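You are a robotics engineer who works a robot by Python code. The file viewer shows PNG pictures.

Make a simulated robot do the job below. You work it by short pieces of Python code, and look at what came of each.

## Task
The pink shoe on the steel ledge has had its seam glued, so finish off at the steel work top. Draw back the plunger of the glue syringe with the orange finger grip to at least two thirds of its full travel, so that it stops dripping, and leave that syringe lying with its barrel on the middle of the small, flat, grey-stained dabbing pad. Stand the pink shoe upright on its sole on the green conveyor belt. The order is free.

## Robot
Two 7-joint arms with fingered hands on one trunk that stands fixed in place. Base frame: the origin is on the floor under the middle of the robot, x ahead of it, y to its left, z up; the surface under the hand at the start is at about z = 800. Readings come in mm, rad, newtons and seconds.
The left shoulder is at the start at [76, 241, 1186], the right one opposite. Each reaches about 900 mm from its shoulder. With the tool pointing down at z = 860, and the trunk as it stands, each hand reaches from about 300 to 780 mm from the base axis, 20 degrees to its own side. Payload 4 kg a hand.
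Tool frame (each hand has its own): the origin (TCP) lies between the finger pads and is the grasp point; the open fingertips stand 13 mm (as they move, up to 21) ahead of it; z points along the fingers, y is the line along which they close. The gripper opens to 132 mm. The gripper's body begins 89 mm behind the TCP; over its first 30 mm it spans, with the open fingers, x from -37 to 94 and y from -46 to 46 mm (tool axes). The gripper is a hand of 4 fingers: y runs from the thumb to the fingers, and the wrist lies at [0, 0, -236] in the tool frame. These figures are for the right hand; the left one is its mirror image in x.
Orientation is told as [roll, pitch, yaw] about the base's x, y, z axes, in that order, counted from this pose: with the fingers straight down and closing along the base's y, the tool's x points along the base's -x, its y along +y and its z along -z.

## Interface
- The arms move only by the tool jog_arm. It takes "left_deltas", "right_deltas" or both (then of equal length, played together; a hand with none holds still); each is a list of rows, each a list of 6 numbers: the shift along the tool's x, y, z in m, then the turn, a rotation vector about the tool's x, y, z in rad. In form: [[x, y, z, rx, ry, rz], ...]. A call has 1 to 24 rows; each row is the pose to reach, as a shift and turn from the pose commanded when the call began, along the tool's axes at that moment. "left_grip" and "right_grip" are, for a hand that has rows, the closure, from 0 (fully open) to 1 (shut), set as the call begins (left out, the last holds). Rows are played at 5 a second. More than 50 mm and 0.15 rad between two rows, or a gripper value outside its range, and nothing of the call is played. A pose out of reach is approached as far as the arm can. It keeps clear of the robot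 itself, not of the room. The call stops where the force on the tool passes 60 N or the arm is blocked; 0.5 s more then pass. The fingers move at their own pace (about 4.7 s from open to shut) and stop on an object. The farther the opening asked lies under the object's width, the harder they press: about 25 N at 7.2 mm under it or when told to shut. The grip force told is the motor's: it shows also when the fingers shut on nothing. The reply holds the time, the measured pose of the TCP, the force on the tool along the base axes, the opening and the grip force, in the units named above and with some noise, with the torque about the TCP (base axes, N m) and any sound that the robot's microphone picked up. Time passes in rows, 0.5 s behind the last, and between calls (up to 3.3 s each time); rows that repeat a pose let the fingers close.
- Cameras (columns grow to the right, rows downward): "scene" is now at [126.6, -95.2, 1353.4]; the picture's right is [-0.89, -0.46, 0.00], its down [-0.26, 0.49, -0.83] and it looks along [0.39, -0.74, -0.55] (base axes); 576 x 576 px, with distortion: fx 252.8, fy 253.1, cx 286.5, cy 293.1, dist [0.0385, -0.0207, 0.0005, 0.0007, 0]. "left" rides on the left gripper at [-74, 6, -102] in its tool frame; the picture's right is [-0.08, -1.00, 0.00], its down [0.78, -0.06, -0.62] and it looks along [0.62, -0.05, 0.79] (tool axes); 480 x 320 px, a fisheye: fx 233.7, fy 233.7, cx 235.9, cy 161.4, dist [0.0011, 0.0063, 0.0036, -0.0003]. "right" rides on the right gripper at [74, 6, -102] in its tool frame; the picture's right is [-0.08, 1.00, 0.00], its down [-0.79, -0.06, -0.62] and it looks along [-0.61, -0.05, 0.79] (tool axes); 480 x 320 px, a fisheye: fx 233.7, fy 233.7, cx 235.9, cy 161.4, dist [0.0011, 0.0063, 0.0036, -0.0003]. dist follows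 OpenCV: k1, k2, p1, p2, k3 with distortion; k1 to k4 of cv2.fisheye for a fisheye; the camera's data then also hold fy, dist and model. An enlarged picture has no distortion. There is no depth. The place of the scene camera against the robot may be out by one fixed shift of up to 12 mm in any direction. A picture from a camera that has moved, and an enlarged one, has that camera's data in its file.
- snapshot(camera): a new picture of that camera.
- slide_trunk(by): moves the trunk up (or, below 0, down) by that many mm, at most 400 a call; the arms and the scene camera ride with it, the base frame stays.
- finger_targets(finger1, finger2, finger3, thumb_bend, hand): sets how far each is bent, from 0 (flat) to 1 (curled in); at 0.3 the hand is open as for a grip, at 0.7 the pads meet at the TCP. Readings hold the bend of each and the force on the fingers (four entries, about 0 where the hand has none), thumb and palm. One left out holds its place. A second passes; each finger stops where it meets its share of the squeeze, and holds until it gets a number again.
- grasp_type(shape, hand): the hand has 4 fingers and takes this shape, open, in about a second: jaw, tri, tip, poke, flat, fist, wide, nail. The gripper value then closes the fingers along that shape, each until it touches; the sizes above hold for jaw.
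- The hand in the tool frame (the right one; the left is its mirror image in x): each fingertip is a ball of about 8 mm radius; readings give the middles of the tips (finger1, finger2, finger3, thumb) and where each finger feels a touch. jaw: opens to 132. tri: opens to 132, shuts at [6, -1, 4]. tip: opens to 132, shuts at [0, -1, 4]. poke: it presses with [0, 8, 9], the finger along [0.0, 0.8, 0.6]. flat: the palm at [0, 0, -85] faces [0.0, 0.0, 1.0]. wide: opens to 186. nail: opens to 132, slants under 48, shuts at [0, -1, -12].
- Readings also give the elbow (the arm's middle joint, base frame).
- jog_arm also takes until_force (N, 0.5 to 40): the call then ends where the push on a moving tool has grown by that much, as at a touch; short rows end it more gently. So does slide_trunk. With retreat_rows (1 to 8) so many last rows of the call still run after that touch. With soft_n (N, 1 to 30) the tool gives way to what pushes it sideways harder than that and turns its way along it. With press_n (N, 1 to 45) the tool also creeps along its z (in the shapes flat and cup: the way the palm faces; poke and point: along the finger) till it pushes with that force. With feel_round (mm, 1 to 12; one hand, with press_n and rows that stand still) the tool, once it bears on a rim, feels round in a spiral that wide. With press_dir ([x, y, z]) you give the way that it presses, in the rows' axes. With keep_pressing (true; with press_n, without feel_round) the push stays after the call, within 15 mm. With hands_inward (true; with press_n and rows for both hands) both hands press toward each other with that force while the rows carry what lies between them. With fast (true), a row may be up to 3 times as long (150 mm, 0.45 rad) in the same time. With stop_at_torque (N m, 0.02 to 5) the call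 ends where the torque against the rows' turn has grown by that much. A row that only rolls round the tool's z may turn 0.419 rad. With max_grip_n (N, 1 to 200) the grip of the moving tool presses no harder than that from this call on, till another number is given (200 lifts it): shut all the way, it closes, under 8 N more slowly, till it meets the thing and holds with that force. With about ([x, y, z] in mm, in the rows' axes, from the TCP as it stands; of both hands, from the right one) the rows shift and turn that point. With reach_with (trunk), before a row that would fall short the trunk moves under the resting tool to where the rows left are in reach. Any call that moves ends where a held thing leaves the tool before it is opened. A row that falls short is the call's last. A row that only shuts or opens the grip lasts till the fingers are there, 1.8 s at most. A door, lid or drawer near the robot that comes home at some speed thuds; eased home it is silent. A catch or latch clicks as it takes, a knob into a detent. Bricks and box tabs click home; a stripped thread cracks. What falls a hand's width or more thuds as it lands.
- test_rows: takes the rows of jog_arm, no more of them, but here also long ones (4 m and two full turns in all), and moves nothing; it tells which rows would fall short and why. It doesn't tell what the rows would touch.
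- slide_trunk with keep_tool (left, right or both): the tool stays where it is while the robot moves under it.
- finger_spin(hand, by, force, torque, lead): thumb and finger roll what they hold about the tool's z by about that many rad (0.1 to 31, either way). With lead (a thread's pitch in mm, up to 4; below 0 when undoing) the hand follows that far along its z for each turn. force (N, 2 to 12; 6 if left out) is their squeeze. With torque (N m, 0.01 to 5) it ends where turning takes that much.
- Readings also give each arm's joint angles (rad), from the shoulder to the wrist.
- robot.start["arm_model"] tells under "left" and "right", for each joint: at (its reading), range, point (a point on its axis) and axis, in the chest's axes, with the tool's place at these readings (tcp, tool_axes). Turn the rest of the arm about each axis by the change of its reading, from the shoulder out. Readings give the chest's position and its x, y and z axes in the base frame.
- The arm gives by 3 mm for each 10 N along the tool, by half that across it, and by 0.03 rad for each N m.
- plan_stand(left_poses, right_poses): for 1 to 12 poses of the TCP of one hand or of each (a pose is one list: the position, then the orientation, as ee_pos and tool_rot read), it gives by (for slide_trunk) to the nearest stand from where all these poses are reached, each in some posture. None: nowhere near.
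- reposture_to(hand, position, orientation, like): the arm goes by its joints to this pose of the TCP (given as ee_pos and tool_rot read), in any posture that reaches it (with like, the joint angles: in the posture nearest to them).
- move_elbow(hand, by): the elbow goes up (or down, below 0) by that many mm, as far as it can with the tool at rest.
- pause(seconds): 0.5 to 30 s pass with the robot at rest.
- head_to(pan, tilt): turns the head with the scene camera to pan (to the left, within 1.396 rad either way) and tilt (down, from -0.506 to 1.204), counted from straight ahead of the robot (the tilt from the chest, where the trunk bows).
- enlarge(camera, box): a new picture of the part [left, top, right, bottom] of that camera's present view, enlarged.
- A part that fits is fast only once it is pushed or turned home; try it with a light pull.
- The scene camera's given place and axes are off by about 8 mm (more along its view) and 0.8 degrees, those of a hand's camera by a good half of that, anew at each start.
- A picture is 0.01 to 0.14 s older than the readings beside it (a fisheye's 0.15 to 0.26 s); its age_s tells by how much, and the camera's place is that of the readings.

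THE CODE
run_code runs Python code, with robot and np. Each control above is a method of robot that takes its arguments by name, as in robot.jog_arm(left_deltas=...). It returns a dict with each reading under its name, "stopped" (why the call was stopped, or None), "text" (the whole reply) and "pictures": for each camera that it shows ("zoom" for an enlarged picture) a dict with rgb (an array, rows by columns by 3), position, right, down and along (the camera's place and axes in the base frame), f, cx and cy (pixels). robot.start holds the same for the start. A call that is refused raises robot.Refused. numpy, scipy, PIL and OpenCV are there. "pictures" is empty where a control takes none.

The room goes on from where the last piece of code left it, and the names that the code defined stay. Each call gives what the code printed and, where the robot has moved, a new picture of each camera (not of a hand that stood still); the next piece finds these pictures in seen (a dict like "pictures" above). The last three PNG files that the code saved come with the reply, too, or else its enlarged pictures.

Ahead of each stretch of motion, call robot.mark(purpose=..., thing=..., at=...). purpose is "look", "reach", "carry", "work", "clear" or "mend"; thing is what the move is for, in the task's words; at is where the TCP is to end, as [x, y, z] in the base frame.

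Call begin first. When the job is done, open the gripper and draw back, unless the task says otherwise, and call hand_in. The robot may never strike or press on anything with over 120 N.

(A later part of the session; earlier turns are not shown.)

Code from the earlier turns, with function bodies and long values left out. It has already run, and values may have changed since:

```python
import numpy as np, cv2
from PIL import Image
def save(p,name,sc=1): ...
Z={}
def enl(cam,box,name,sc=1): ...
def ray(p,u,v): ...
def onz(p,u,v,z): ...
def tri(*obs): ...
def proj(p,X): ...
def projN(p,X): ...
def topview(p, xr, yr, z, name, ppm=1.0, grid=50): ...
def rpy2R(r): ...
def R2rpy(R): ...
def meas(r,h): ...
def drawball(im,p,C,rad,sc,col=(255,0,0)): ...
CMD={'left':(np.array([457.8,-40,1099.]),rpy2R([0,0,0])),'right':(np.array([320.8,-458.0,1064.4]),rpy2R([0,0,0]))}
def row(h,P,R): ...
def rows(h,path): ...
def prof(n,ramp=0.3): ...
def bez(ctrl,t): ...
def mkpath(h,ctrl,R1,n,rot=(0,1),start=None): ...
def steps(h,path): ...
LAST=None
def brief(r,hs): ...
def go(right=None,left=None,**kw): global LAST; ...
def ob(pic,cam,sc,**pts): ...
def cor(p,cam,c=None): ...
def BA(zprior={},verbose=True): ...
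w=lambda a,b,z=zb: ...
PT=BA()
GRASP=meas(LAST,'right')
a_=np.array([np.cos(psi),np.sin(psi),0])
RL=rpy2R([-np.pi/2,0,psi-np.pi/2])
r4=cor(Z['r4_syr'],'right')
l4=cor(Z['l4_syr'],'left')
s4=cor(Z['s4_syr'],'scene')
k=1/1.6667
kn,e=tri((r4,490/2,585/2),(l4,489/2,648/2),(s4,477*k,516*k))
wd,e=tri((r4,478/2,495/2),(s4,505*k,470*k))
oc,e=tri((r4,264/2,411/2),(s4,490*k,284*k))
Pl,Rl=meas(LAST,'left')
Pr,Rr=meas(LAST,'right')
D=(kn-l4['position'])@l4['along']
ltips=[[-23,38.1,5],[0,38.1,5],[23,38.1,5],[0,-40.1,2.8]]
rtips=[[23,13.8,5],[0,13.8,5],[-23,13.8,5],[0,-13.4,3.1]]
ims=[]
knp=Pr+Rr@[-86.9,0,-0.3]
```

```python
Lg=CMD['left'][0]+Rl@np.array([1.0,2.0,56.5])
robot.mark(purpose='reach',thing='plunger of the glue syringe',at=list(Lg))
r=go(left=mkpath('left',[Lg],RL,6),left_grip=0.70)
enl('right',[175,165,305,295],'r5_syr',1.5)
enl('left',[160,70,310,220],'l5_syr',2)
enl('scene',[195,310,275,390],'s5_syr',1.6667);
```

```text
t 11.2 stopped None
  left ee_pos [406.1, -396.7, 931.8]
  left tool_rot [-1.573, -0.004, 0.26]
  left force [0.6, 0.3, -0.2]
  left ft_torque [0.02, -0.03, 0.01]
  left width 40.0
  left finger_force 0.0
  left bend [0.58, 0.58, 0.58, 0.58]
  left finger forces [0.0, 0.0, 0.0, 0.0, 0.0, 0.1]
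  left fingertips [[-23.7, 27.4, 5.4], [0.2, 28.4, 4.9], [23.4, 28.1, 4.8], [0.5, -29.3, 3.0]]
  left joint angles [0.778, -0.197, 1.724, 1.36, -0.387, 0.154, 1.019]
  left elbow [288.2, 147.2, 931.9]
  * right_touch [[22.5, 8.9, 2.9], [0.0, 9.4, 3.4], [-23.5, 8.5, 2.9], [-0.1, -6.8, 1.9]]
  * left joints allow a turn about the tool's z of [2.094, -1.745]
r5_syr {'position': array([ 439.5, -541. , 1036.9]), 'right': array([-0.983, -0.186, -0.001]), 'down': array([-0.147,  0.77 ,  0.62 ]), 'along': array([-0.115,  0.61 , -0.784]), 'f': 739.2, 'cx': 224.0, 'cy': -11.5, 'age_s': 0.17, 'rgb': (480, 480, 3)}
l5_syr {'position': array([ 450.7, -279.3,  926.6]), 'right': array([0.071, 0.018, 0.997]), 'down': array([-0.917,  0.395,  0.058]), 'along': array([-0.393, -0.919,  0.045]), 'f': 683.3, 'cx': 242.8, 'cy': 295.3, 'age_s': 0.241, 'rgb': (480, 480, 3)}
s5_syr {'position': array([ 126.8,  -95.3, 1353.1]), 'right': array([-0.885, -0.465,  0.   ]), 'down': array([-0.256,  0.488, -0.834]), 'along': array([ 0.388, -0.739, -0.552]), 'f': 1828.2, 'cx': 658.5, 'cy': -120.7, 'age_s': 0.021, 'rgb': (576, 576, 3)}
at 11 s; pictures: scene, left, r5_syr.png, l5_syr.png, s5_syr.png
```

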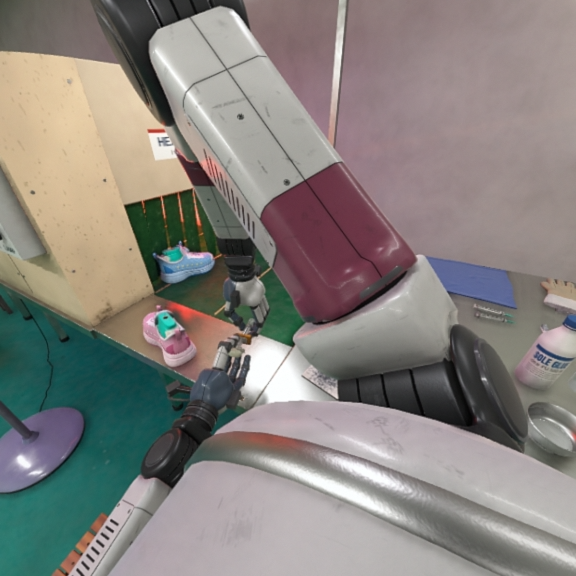

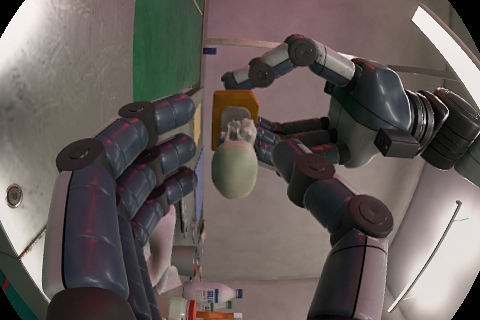

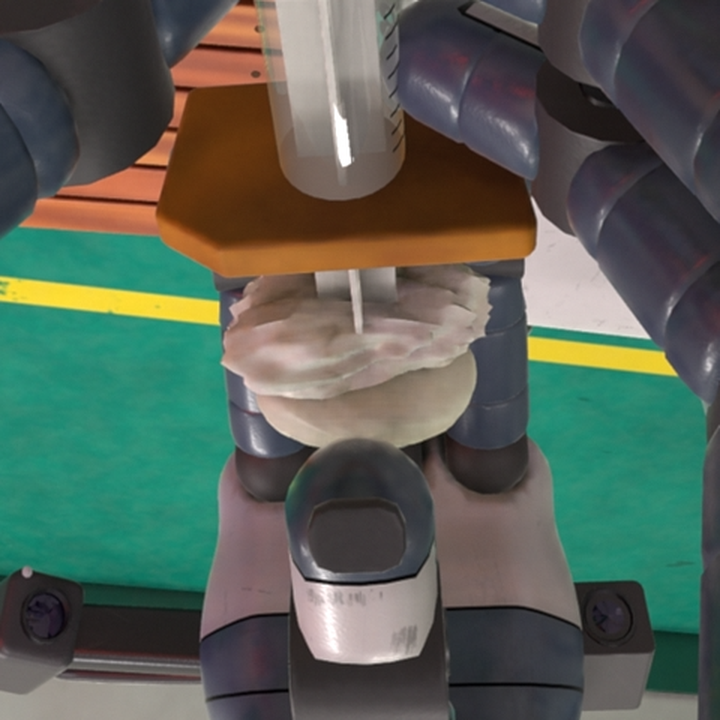

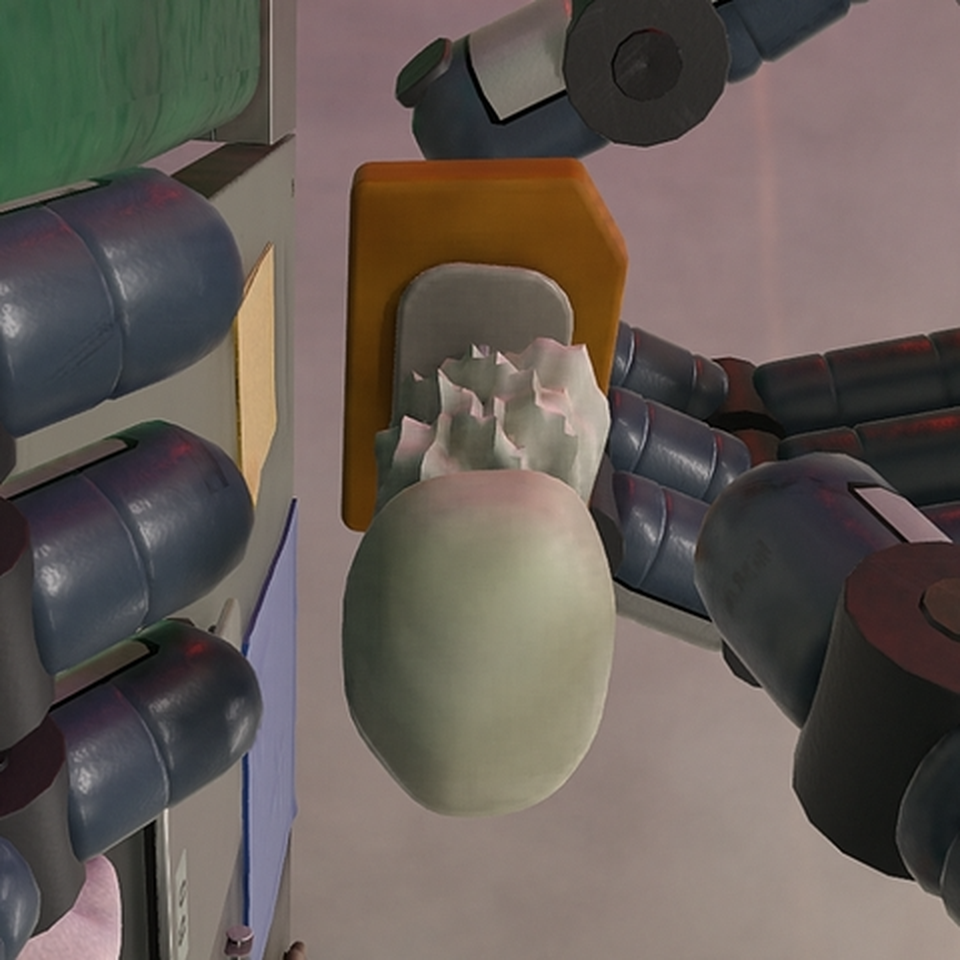

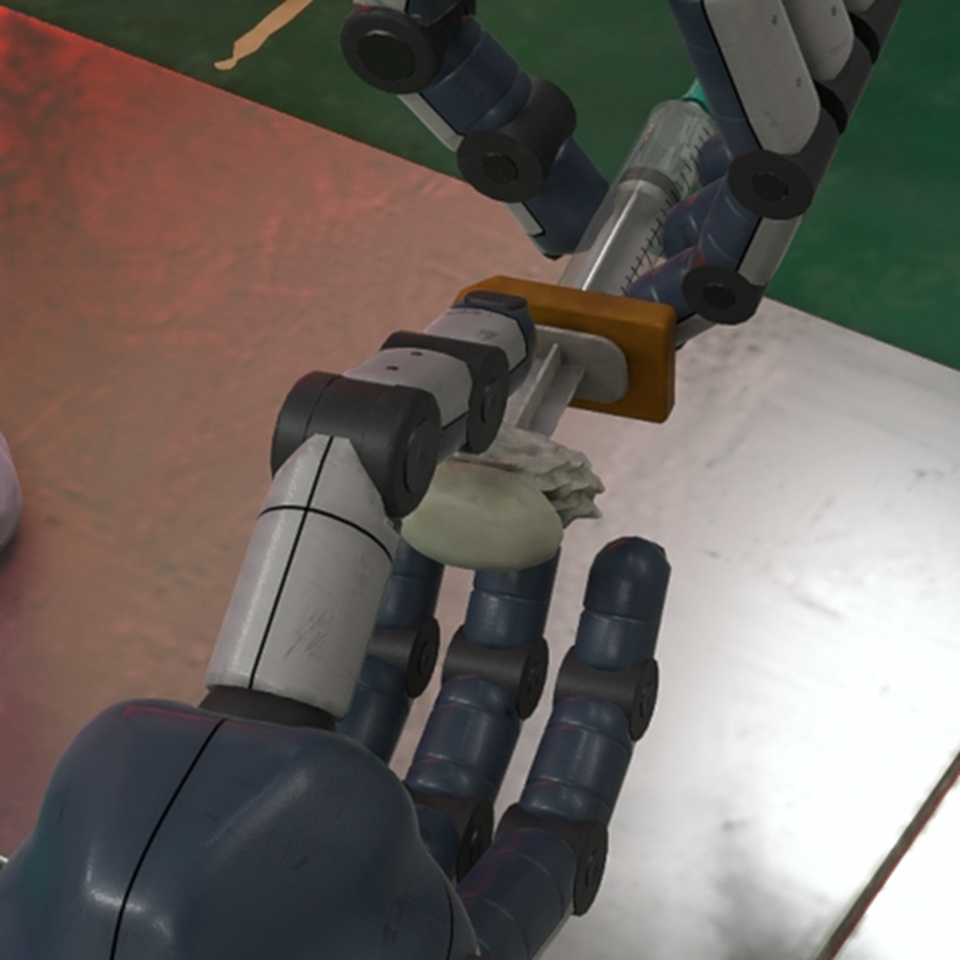

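```python
robot.mark(purpose='reach',thing='plunger of the glue syringe',at=list(Lg))
r=go(left=[CMD['left']]*5,left_grip=1.0,max_grip_n=18)
brief(r,['right'])
enl('right',[150,60,330,290],'r6_syr',2)
enl('left',[160,70,310,220],'l6_syr',2)
enl('scene',[195,310,275,390],'s6_syr',1.6667);
```

```text
t 13.9 stopped None
  left ee_pos [406.2, -396.9, 931.7]
  left tool_rot [-1.571, -0.005, 0.26]
  left force [1.4, -2.0, 0.7]
  left ft_torque [-0.04, -0.01, 0.05]
  left width 10.8
  left finger_force 12.6
  left bend [0.71, 0.67, 0.69, 0.66]
  left finger forces [2.7, 4.2, 4.0, 0.1, 9.9, 0.0]
  left fingertips [[-23.0, 6.4, 3.7], [0.8, 14.3, 5.3], [23.4, 10.0, 4.5], [0.1, -15.1, 2.9]]
  left joint angles [0.777, -0.197, 1.724, 1.358, -0.389, 0.154, 1.019]
  left elbow [286.1, 143.8, 931.2]
  * left_mean force [0.29, -0.48, -0.02]
  * left_touch [[-17.6, 3.5, 3.3], [0.1, 8.6, 3.5], [19.1, 7.4, 0.4], [-1.4, -8.4, 2.7]]
  * right_mean force [-0.33, 0.43, -0.12]
  * right_touch [[22.2, 7.9, 3.8], [-0.1, 8.1, 2.3], [-22.5, 8.2, 3.8], [-0.1, -7.4, 3.1]]
  * left joints allow a turn about the tool's z of [2.094, -1.745]
t 13.9 stopped None
  right ee_pos [425.1, -469.9, 934.1]
  right tool_rot [-0.004, -0.006, 1.836]
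  right force [-0.6, 2.2, -0.4]
  right ft_torque [0.05, 0.01, 0.03]
  right width 12.2
  right finger_force 20.2
  right bend [0.67, 0.67, 0.67, 0.67]
  right finger forces [5.7, 5.8, 5.7, 0.1, 17.5, 0.1]
  right fingertips [[23.8, 13.7, 5.0], [-0.1, 14.0, 4.6], [-23.5, 13.8, 5.8], [0.1, -13.4, 3.1]]
  right joint angles [2.498, 0.112, -0.651, 1.962, -2.48, 0.609, -1.403]
  right elbow [322.4, -296.3, 1418.9]
  * left_mean force [0.29, -0.48, -0.02]
  * left_touch [[-17.6, 3.5, 3.3], [0.1, 8.6, 3.5], [19.1, 7.4, 0.4], [-1.4, -8.4, 2.7]]
  * right_mean force [-0.33, 0.43, -0.12]
  * right_touch [[22.2, 7.9, 3.8], [-0.1, 8.1, 2.3], [-22.5, 8.2, 3.8], [-0.1, -7.4, 3.1]]
  * left joints allow a turn about the tool's z of [2.094, -1.745]
r6_syr {'position': array([ 439.5, -540.9, 1036.8]), 'right': array([-0.983, -0.186, -0.   ]), 'down': array([-0.146,  0.77 ,  0.621]), 'along': array([-0.116,  0.611, -0.783]), 'f': 419.2, 'cx': 230.1, 'cy': 205.9, 'age_s': 0.18, 'rgb': (480, 480, 3)}
l6_syr {'position': array([ 450.7, -279.5,  926.6]), 'right': array([0.07 , 0.018, 0.997]), 'down': array([-0.917,  0.394,  0.057]), 'along': array([-0.392, -0.919,  0.044]), 'f': 683.3, 'cx': 242.8, 'cy': 295.3, 'age_s': 0.251, 'rgb': (480, 480, 3)}
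s6_syr {'position': array([ 126.8,  -95.3, 1353.1]), 'right': array([-0.885, -0.465,  0.   ]), 'down': array([-0.256,  0.488, -0.834]), 'along': array([ 0.388, -0.739, -0.552]), 'f': 1828.2, 'cx': 658.5, 'cy': -120.7, 'age_s': 0.031, 'rgb': (576, 576, 3)}
at 14 s; pictures: scene, left, r6_syr.png, l6_syr.png, s6_syr.png
```

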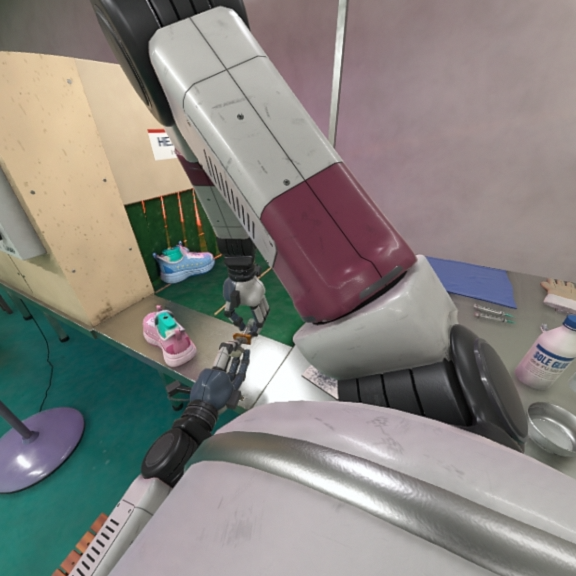

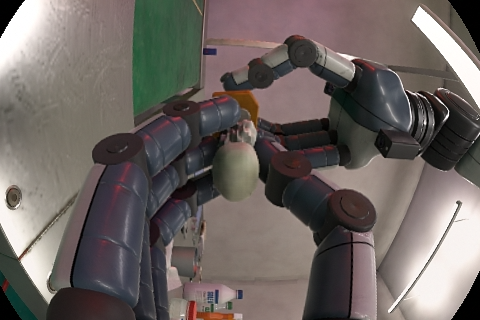

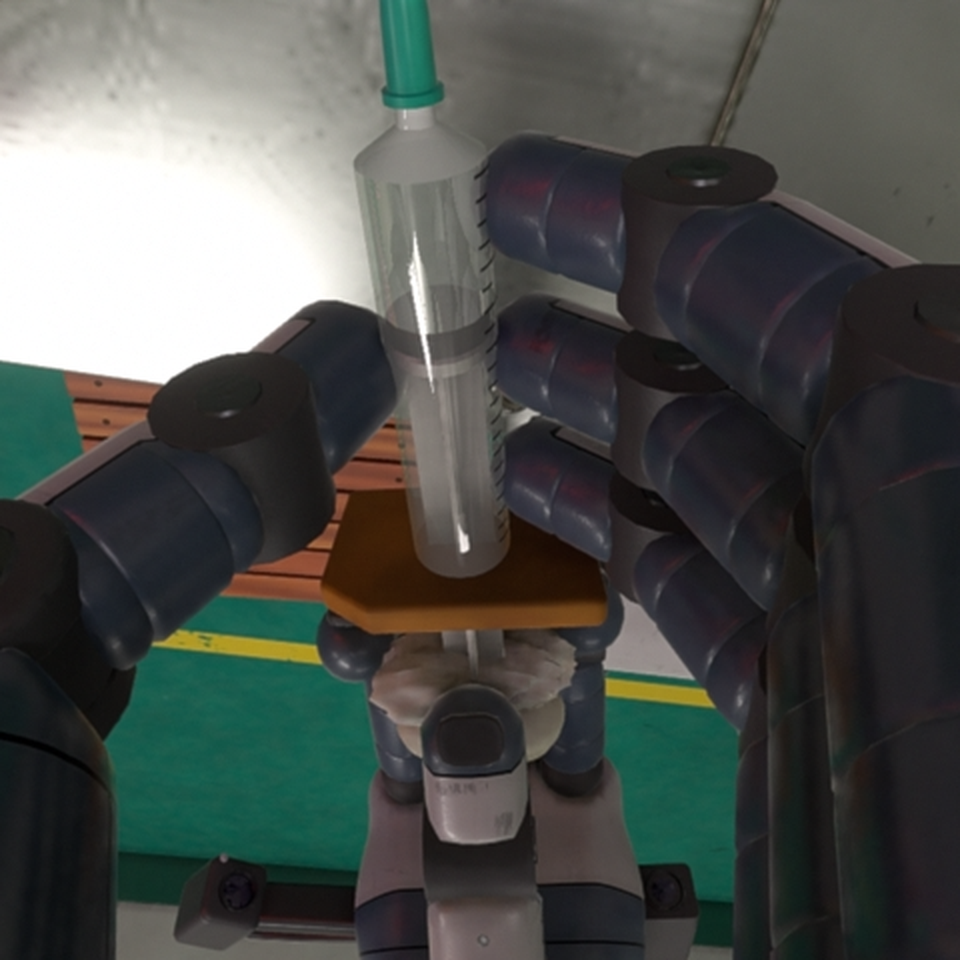

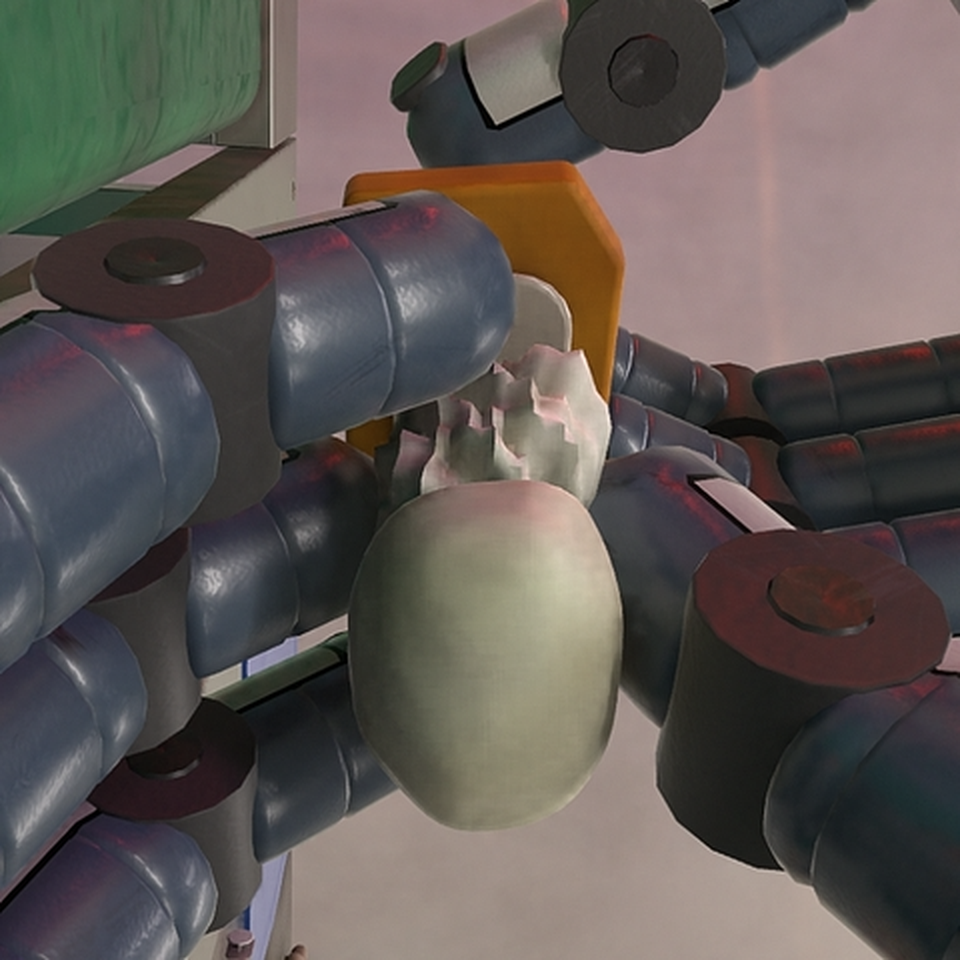

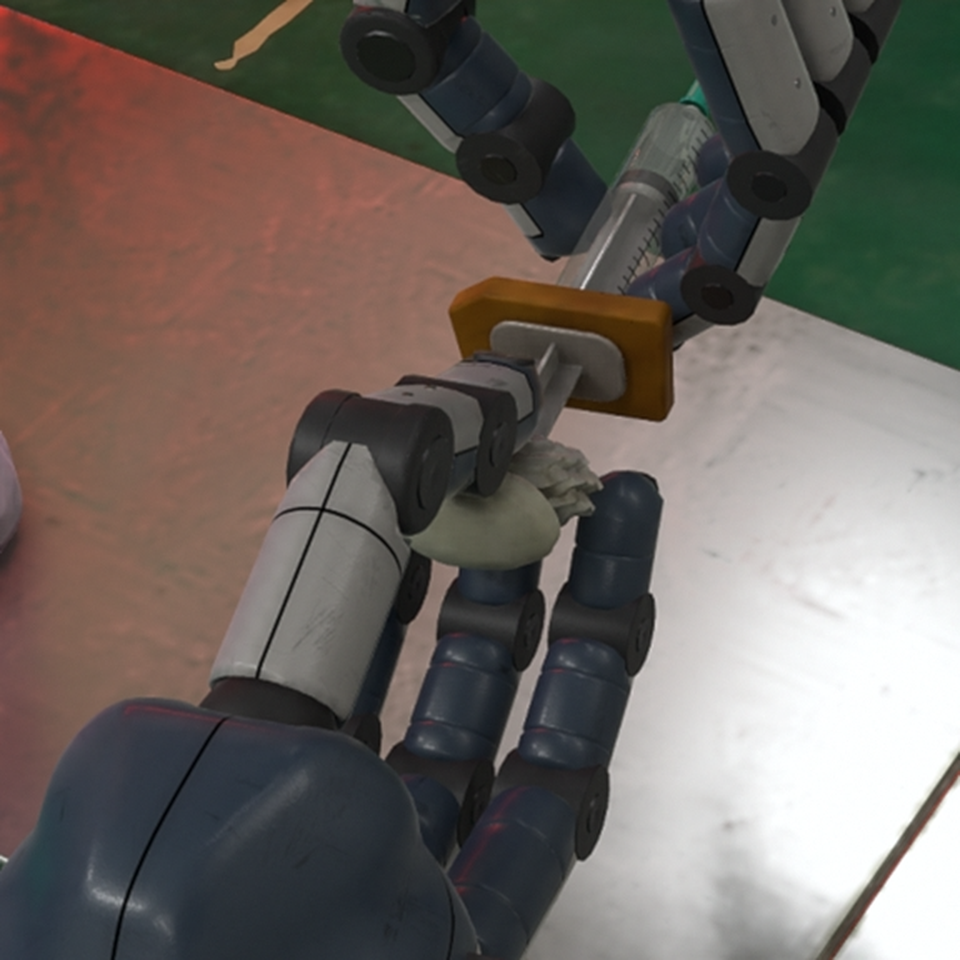

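```python
Lp=CMD['left'][0]+a_*36
robot.mark(purpose='work',thing='plunger of the glue syringe',at=list(Lp))
r=go(left=mkpath('left',[Lp],RL,10),until_force=14)
brief(r,['right'])
enl('right',[150,60,330,290],'r7_syr',2)
enl('left',[160,30,310,220],'l7_syr',2)
enl('scene',[195,310,275,390],'s7_syr',1.6667);
```

```text
t 16.4 stopped None
  left ee_pos [397.6, -362.9, 931.5]
  left tool_rot [-1.57, -0.005, 0.261]
  left force [1.7, -2.1, -0.3]
  left ft_torque [0.0, -0.01, 0.06]
  left width 9.3
  left finger_force 17.8
  left bend [0.71, 0.66, 0.69, 0.66]
  left finger forces [4.1, 6.2, 5.1, 0.1, 14.8, 0.0]
  left fingertips [[-23.5, 6.3, 5.2], [0.8, 14.3, 5.3], [23.4, 10.0, 4.5], [0.1, -15.1, 2.9]]
  left joint angles [0.771, -0.091, 1.703, 1.511, -0.374, 0.208, 1.016]
  left elbow [290.9, 177.0, 922.2]
  * left_touch [[-18.4, 3.3, 5.3], [0.0, 9.3, 4.1], [20.5, 7.3, 2.8], [-1.7, -8.3, 3.2]]
  * right_touch [[23.0, 7.3, 3.4], [-0.1, 7.6, 3.1], [-23.1, 8.0, 2.9], [-0.6, -8.4, 3.4]]
  * left joints allow a turn about the tool's z of [2.793, -2.793]
t 16.4 stopped None
  right ee_pos [424.0, -468.9, 935.2]
  right tool_rot [-0.004, -0.002, 1.837]
  right force [-0.9, 1.9, 0.3]
  right ft_torque [0.03, 0.03, 0.01]
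  right width 12.1
  right finger_force 20.1
  right bend [0.67, 0.67, 0.67, 0.67]
  right finger forces [5.8, 5.7, 5.9, 0.1, 17.5, 0.0]
  right fingertips [[23.8, 13.7, 5.0], [-0.1, 14.0, 4.6], [-23.5, 13.8, 5.8], [0.1, -13.4, 3.1]]
  right joint angles [2.499, 0.11, -0.649, 1.969, -2.478, 0.6, -1.403]
  right elbow [322.0, -296.3, 1419.4]
  * left_touch [[-18.4, 3.3, 5.3], [0.0, 9.3, 4.1], [20.5, 7.3, 2.8], [-1.7, -8.3, 3.2]]
  * right_touch [[23.0, 7.3, 3.4], [-0.1, 7.6, 3.1], [-23.1, 8.0, 2.9], [-0.6, -8.4, 3.4]]
  * left joints allow a turn about the tool's z of [2.793, -2.793]
r7_syr {'position': array([ 437.8, -541.7, 1035.8]), 'right': array([-0.982, -0.187, -0.004]), 'down': array([-0.149,  0.772,  0.618]), 'along': array([-0.113,  0.608, -0.786]), 'f': 419.2, 'cx': 230.1, 'cy': 205.9, 'age_s': 0.157, 'rgb': (480, 480, 3)}
l7_syr {'position': array([ 441. , -244.6,  927.1]), 'right': array([0.07 , 0.017, 0.998]), 'down': array([-0.918,  0.391,  0.057]), 'along': array([-0.389, -0.92 ,  0.043]), 'f': 520.7, 'cx': 242.3, 'cy': 341.4, 'age_s': 0.229, 'rgb': (480, 480, 3)}
s7_syr {'position': array([ 126.8,  -95.3, 1353.1]), 'right': array([-0.885, -0.465,  0.   ]), 'down': array([-0.256,  0.488, -0.834]), 'along': array([ 0.388, -0.739, -0.552]), 'f': 1828.2, 'cx': 658.5, 'cy': -120.7, 'age_s': 0.042, 'rgb': (576, 576, 3)}
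at 16 s; pictures: scene, left, r7_syr.png, l7_syr.png, s7_syr.png
```

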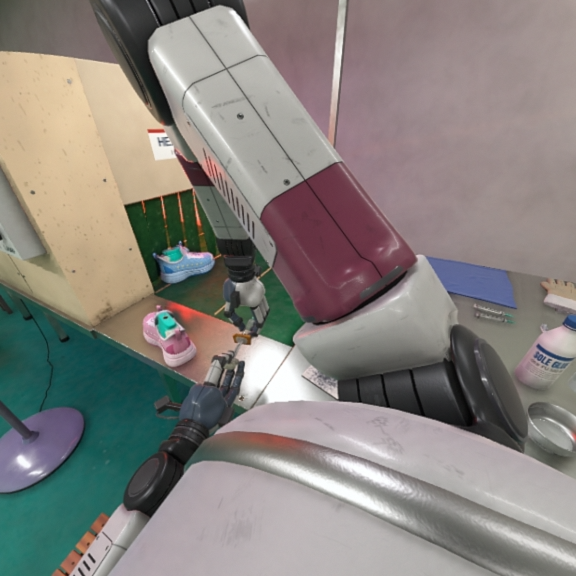

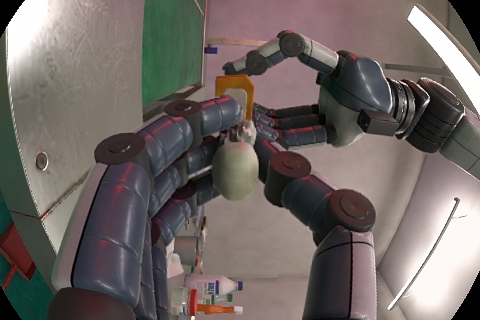

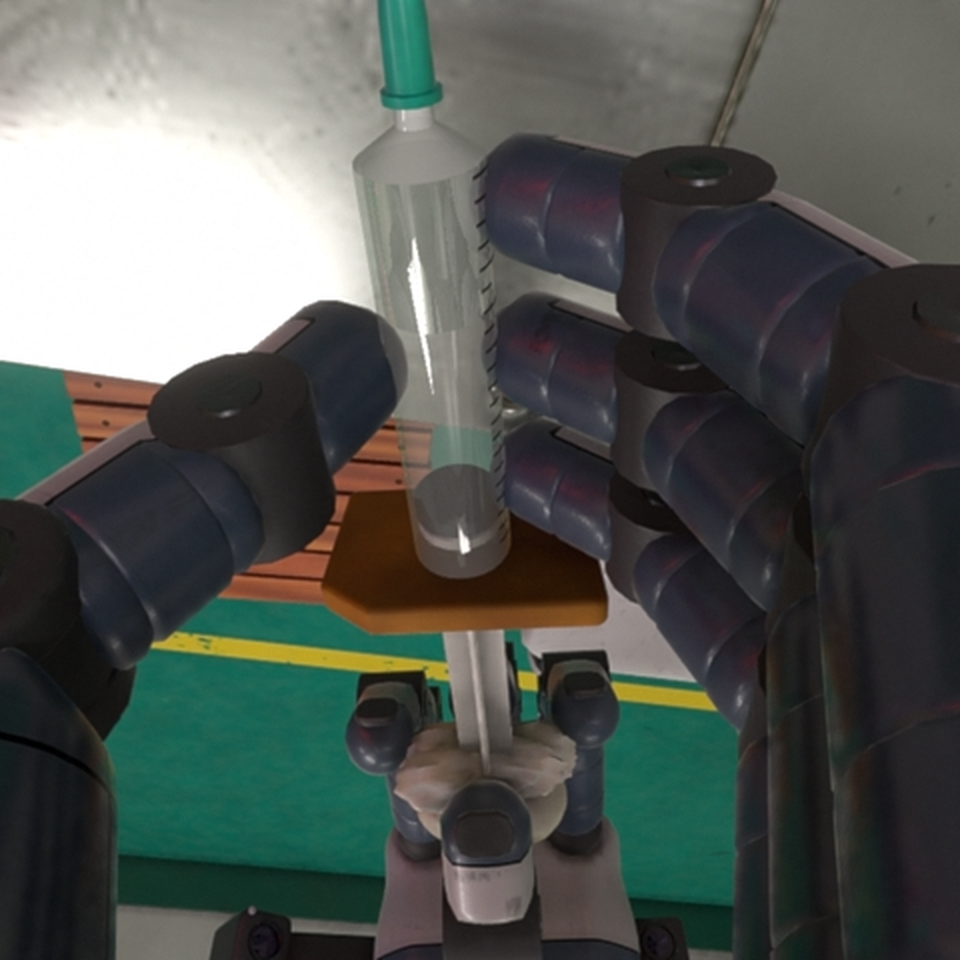

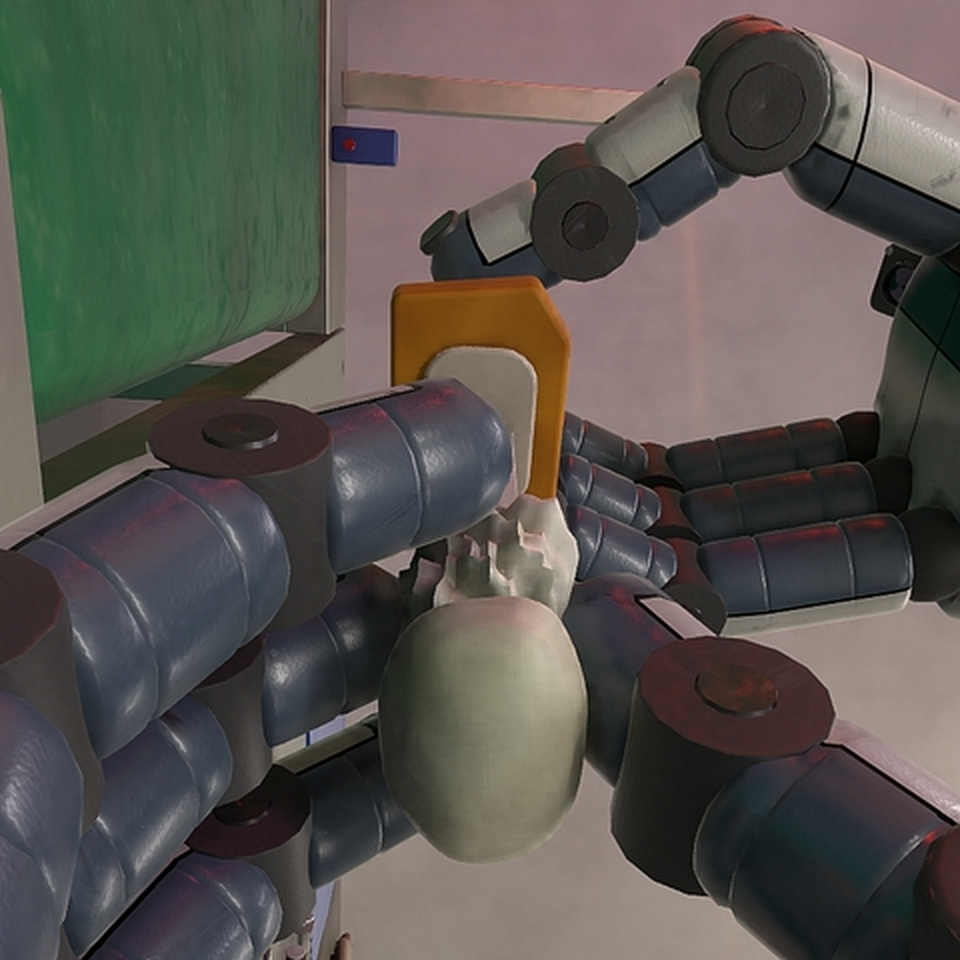

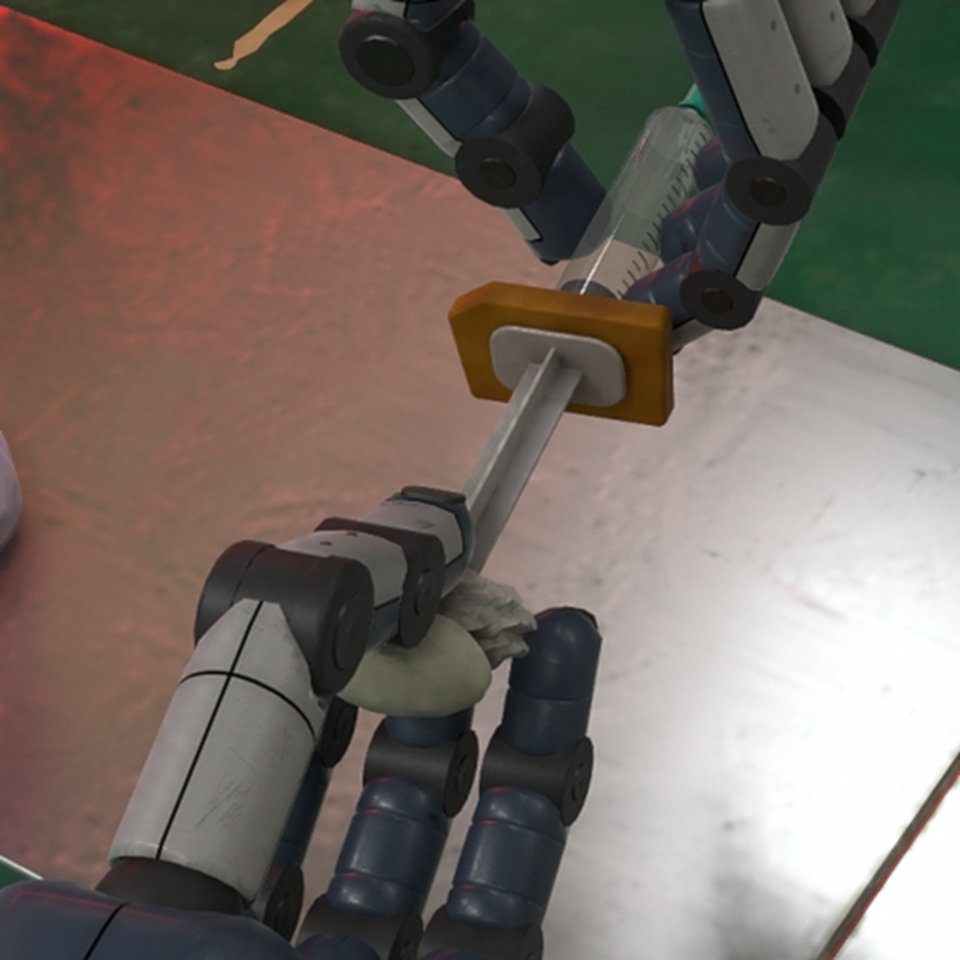

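```python
save(Z['r4_pad'],'r4_pad.png',2)
topview(cor(Z['r4_pad'],'right'),(40,380),(-680,-350),807.5,'tp.png',2.5,25)
topview(cor(Z['l_pad'],'left'),(40,380),(-680,-350),807.5,'tp2.png',2.5,25)
pC=onz(cor(Z['l0_bolts'],'left'),383/2,931/2,807.5);pD=onz(cor(Z['r1_pad'],'right'),853/2,464/2,807.5)
print(PT['pA'],PT['pB'],pC,pD,(PT['pA']+PT['pB']+pC+pD)/4)
```

```text
[ 282.044 -497.239  807.625] [ 264.182 -579.446  807.54 ] [ 156.945 -558.168  807.5  ] [ 176.1  -474.21  807.5 ] [ 219.818 -527.266  807.541]
at 16 s; pictures: r4_pad.png, tp.png, tp2.png
```

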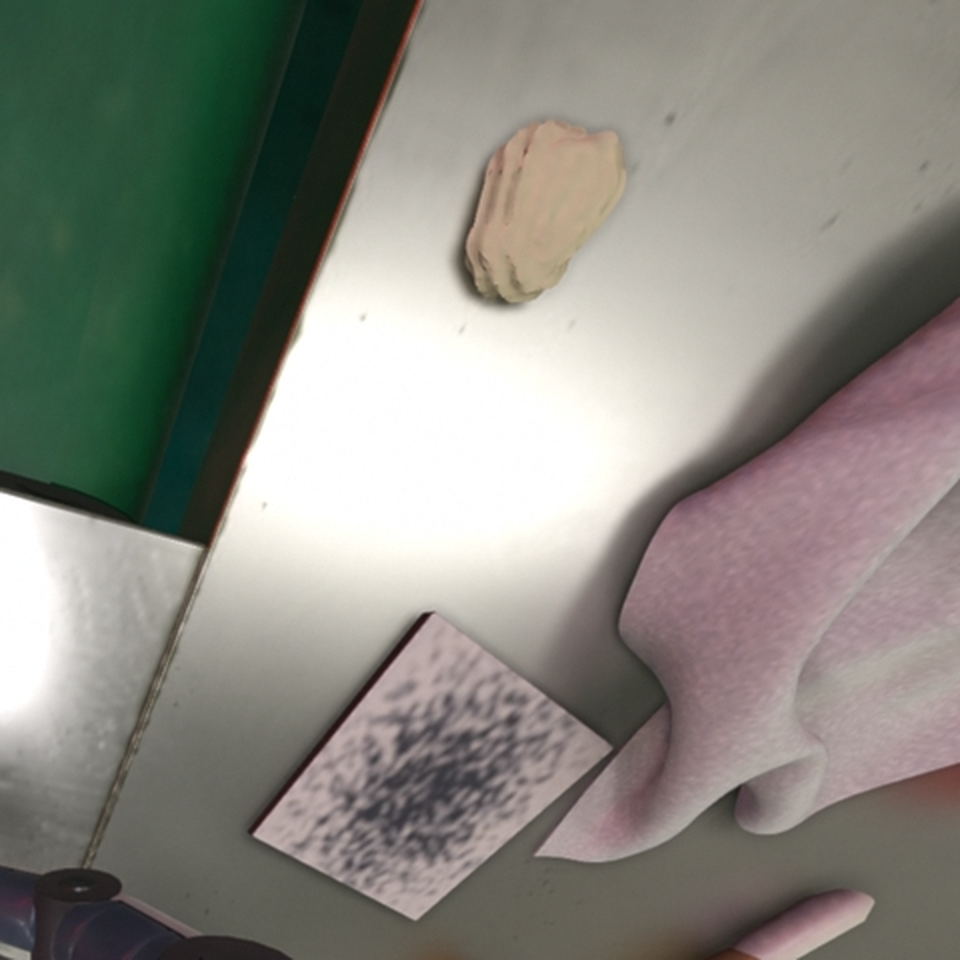

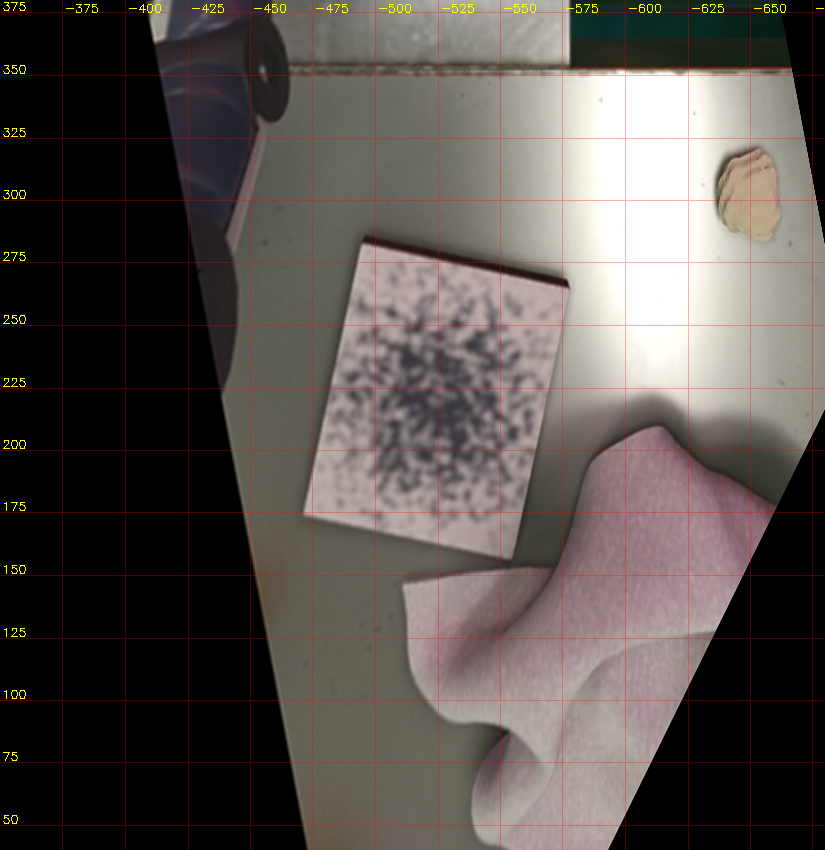

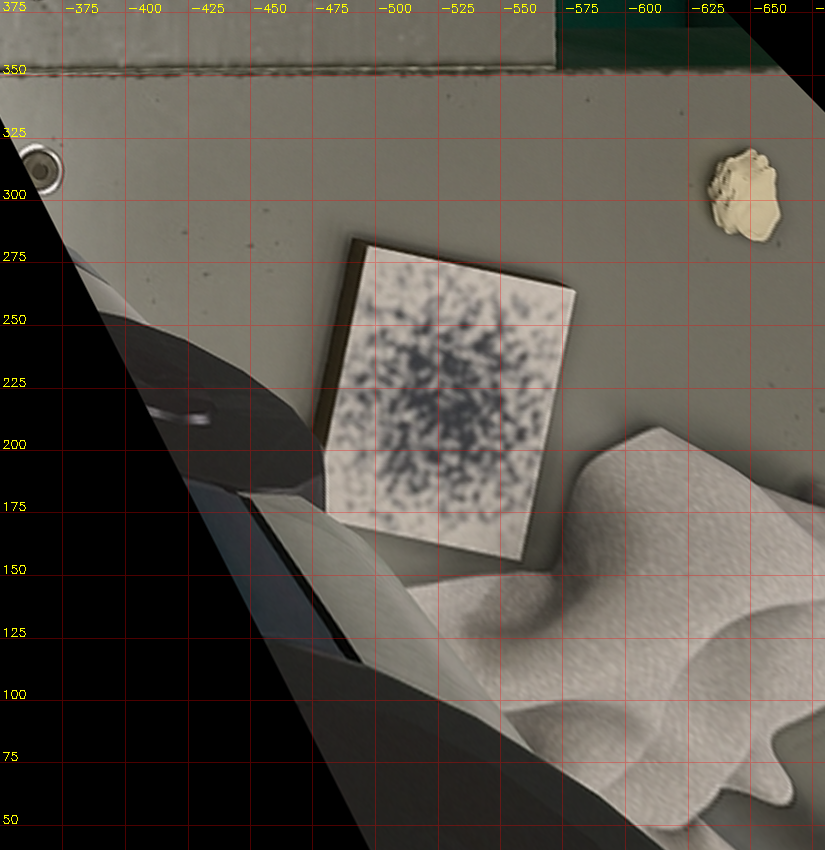

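```python
Lc=CMD['left'][0]+a_*160+[10,0,5]
pl=[CMD['left']]*4+mkpath('left',[CMD['left'][0]+a_*80,Lc],RL,9)
print(robot.test_rows(left_deltas=rows('left',pl))['text'])
robot.mark(purpose='clear',thing='plunger of the glue syringe',at=list(Lc))
r=go(left=pl,left_grip=0.45)
brief(r,['right'])
enl('right',[150,60,330,290],'r8_syr',2)
enl('left',[190,60,290,160],'l8_syr',2)
enl('scene',[195,310,275,390],'s8_syr',1.6667);
```

```text
every row is in reach
left fingertips at the last pose, as now bent (base frame): [[388.0, -207.0, 931.0], [366.0, -213.0, 923.0], [344.0, -218.0, 927.0], [366.0, -211.0, 952.0]]
t 20.4 stopped None
  left ee_pos [363.1, -207.8, 937.4]
  left tool_rot [-1.57, -0.003, 0.259]
  left force [-0.4, 0.6, 0.4]
  left ft_torque [0.02, 0.01, -0.01]
  left width 72.5
  left finger_force 0.1
  left bend [0.48, 0.48, 0.48, 0.48]
  left finger forces [0.1, 0.1, 0.0, 0.0, 0.1, 0.0]
  left fingertips [[-22.5, 43.5, 5.3], [0.4, 44.3, 5.8], [23.6, 44.3, 5.8], [0.4, -46.3, 4.5]]
  left joint angles [0.717, 0.368, 1.696, 2.026, -0.353, 0.26, 0.998]
  left elbow [269.9, 336.9, 917.6]
  * right_touch [[22.3, 7.6, 2.8], [0.4, 8.1, 3.0], [-23.0, 8.7, 3.3], [0.5, -7.7, 2.8]]
  * left joints allow a turn about the tool's z of [5.411, -4.014]
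t 20.4 stopped None
  right ee_pos [425.5, -469.6, 935.0]
  right tool_rot [-0.007, 0.001, 1.836]
  right force [0.2, -0.1, -0.3]
  right ft_torque [0.0, -0.03, 0.0]
  right width 12.1
  right finger_force 20.7
  right bend [0.67, 0.67, 0.67, 0.67]
  right finger forces [5.9, 5.9, 6.3, 0.0, 18.4, 0.1]
  right fingertips [[23.8, 13.7, 5.0], [-0.1, 14.0, 4.6], [-23.5, 13.8, 5.8], [0.1, -13.4, 3.1]]
  right joint angles [2.498, 0.11, -0.649, 1.967, -2.478, 0.599, -1.403]
  right elbow [322.0, -296.3, 1419.4]
  * right_touch [[22.3, 7.6, 2.8], [0.4, 8.1, 3.0], [-23.0, 8.7, 3.3], [0.5, -7.7, 2.8]]
  * left joints allow a turn about the tool's z of [5.411, -4.014]
r8_syr {'position': array([ 437.9, -542.1, 1035.9]), 'right': array([-0.982, -0.187, -0.005]), 'down': array([-0.15 ,  0.773,  0.617]), 'along': array([-0.111,  0.607, -0.787]), 'f': 419.2, 'cx': 230.1, 'cy': 205.9, 'age_s': 0.165, 'rgb': (480, 480, 3)}
l8_syr {'position': array([406.4, -90.6, 932.6]), 'right': array([0.072, 0.016, 0.997]), 'down': array([-0.917,  0.394,  0.059]), 'along': array([-0.392, -0.919,  0.043]), 'f': 1029.8, 'cx': 219.5, 'cy': 486.0, 'age_s': 0.236, 'rgb': (480, 480, 3)}
s8_syr {'position': array([ 126.7,  -95.2, 1353.1]), 'right': array([-0.885, -0.465,  0.   ]), 'down': array([-0.256,  0.488, -0.834]), 'along': array([ 0.388, -0.739, -0.552]), 'f': 1828.2, 'cx': 658.5, 'cy': -120.7, 'age_s': 0.016, 'rgb': (576, 576, 3)}
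at 20 s; pictures: scene, left, r8_syr.png, l8_syr.png, s8_syr.png
```

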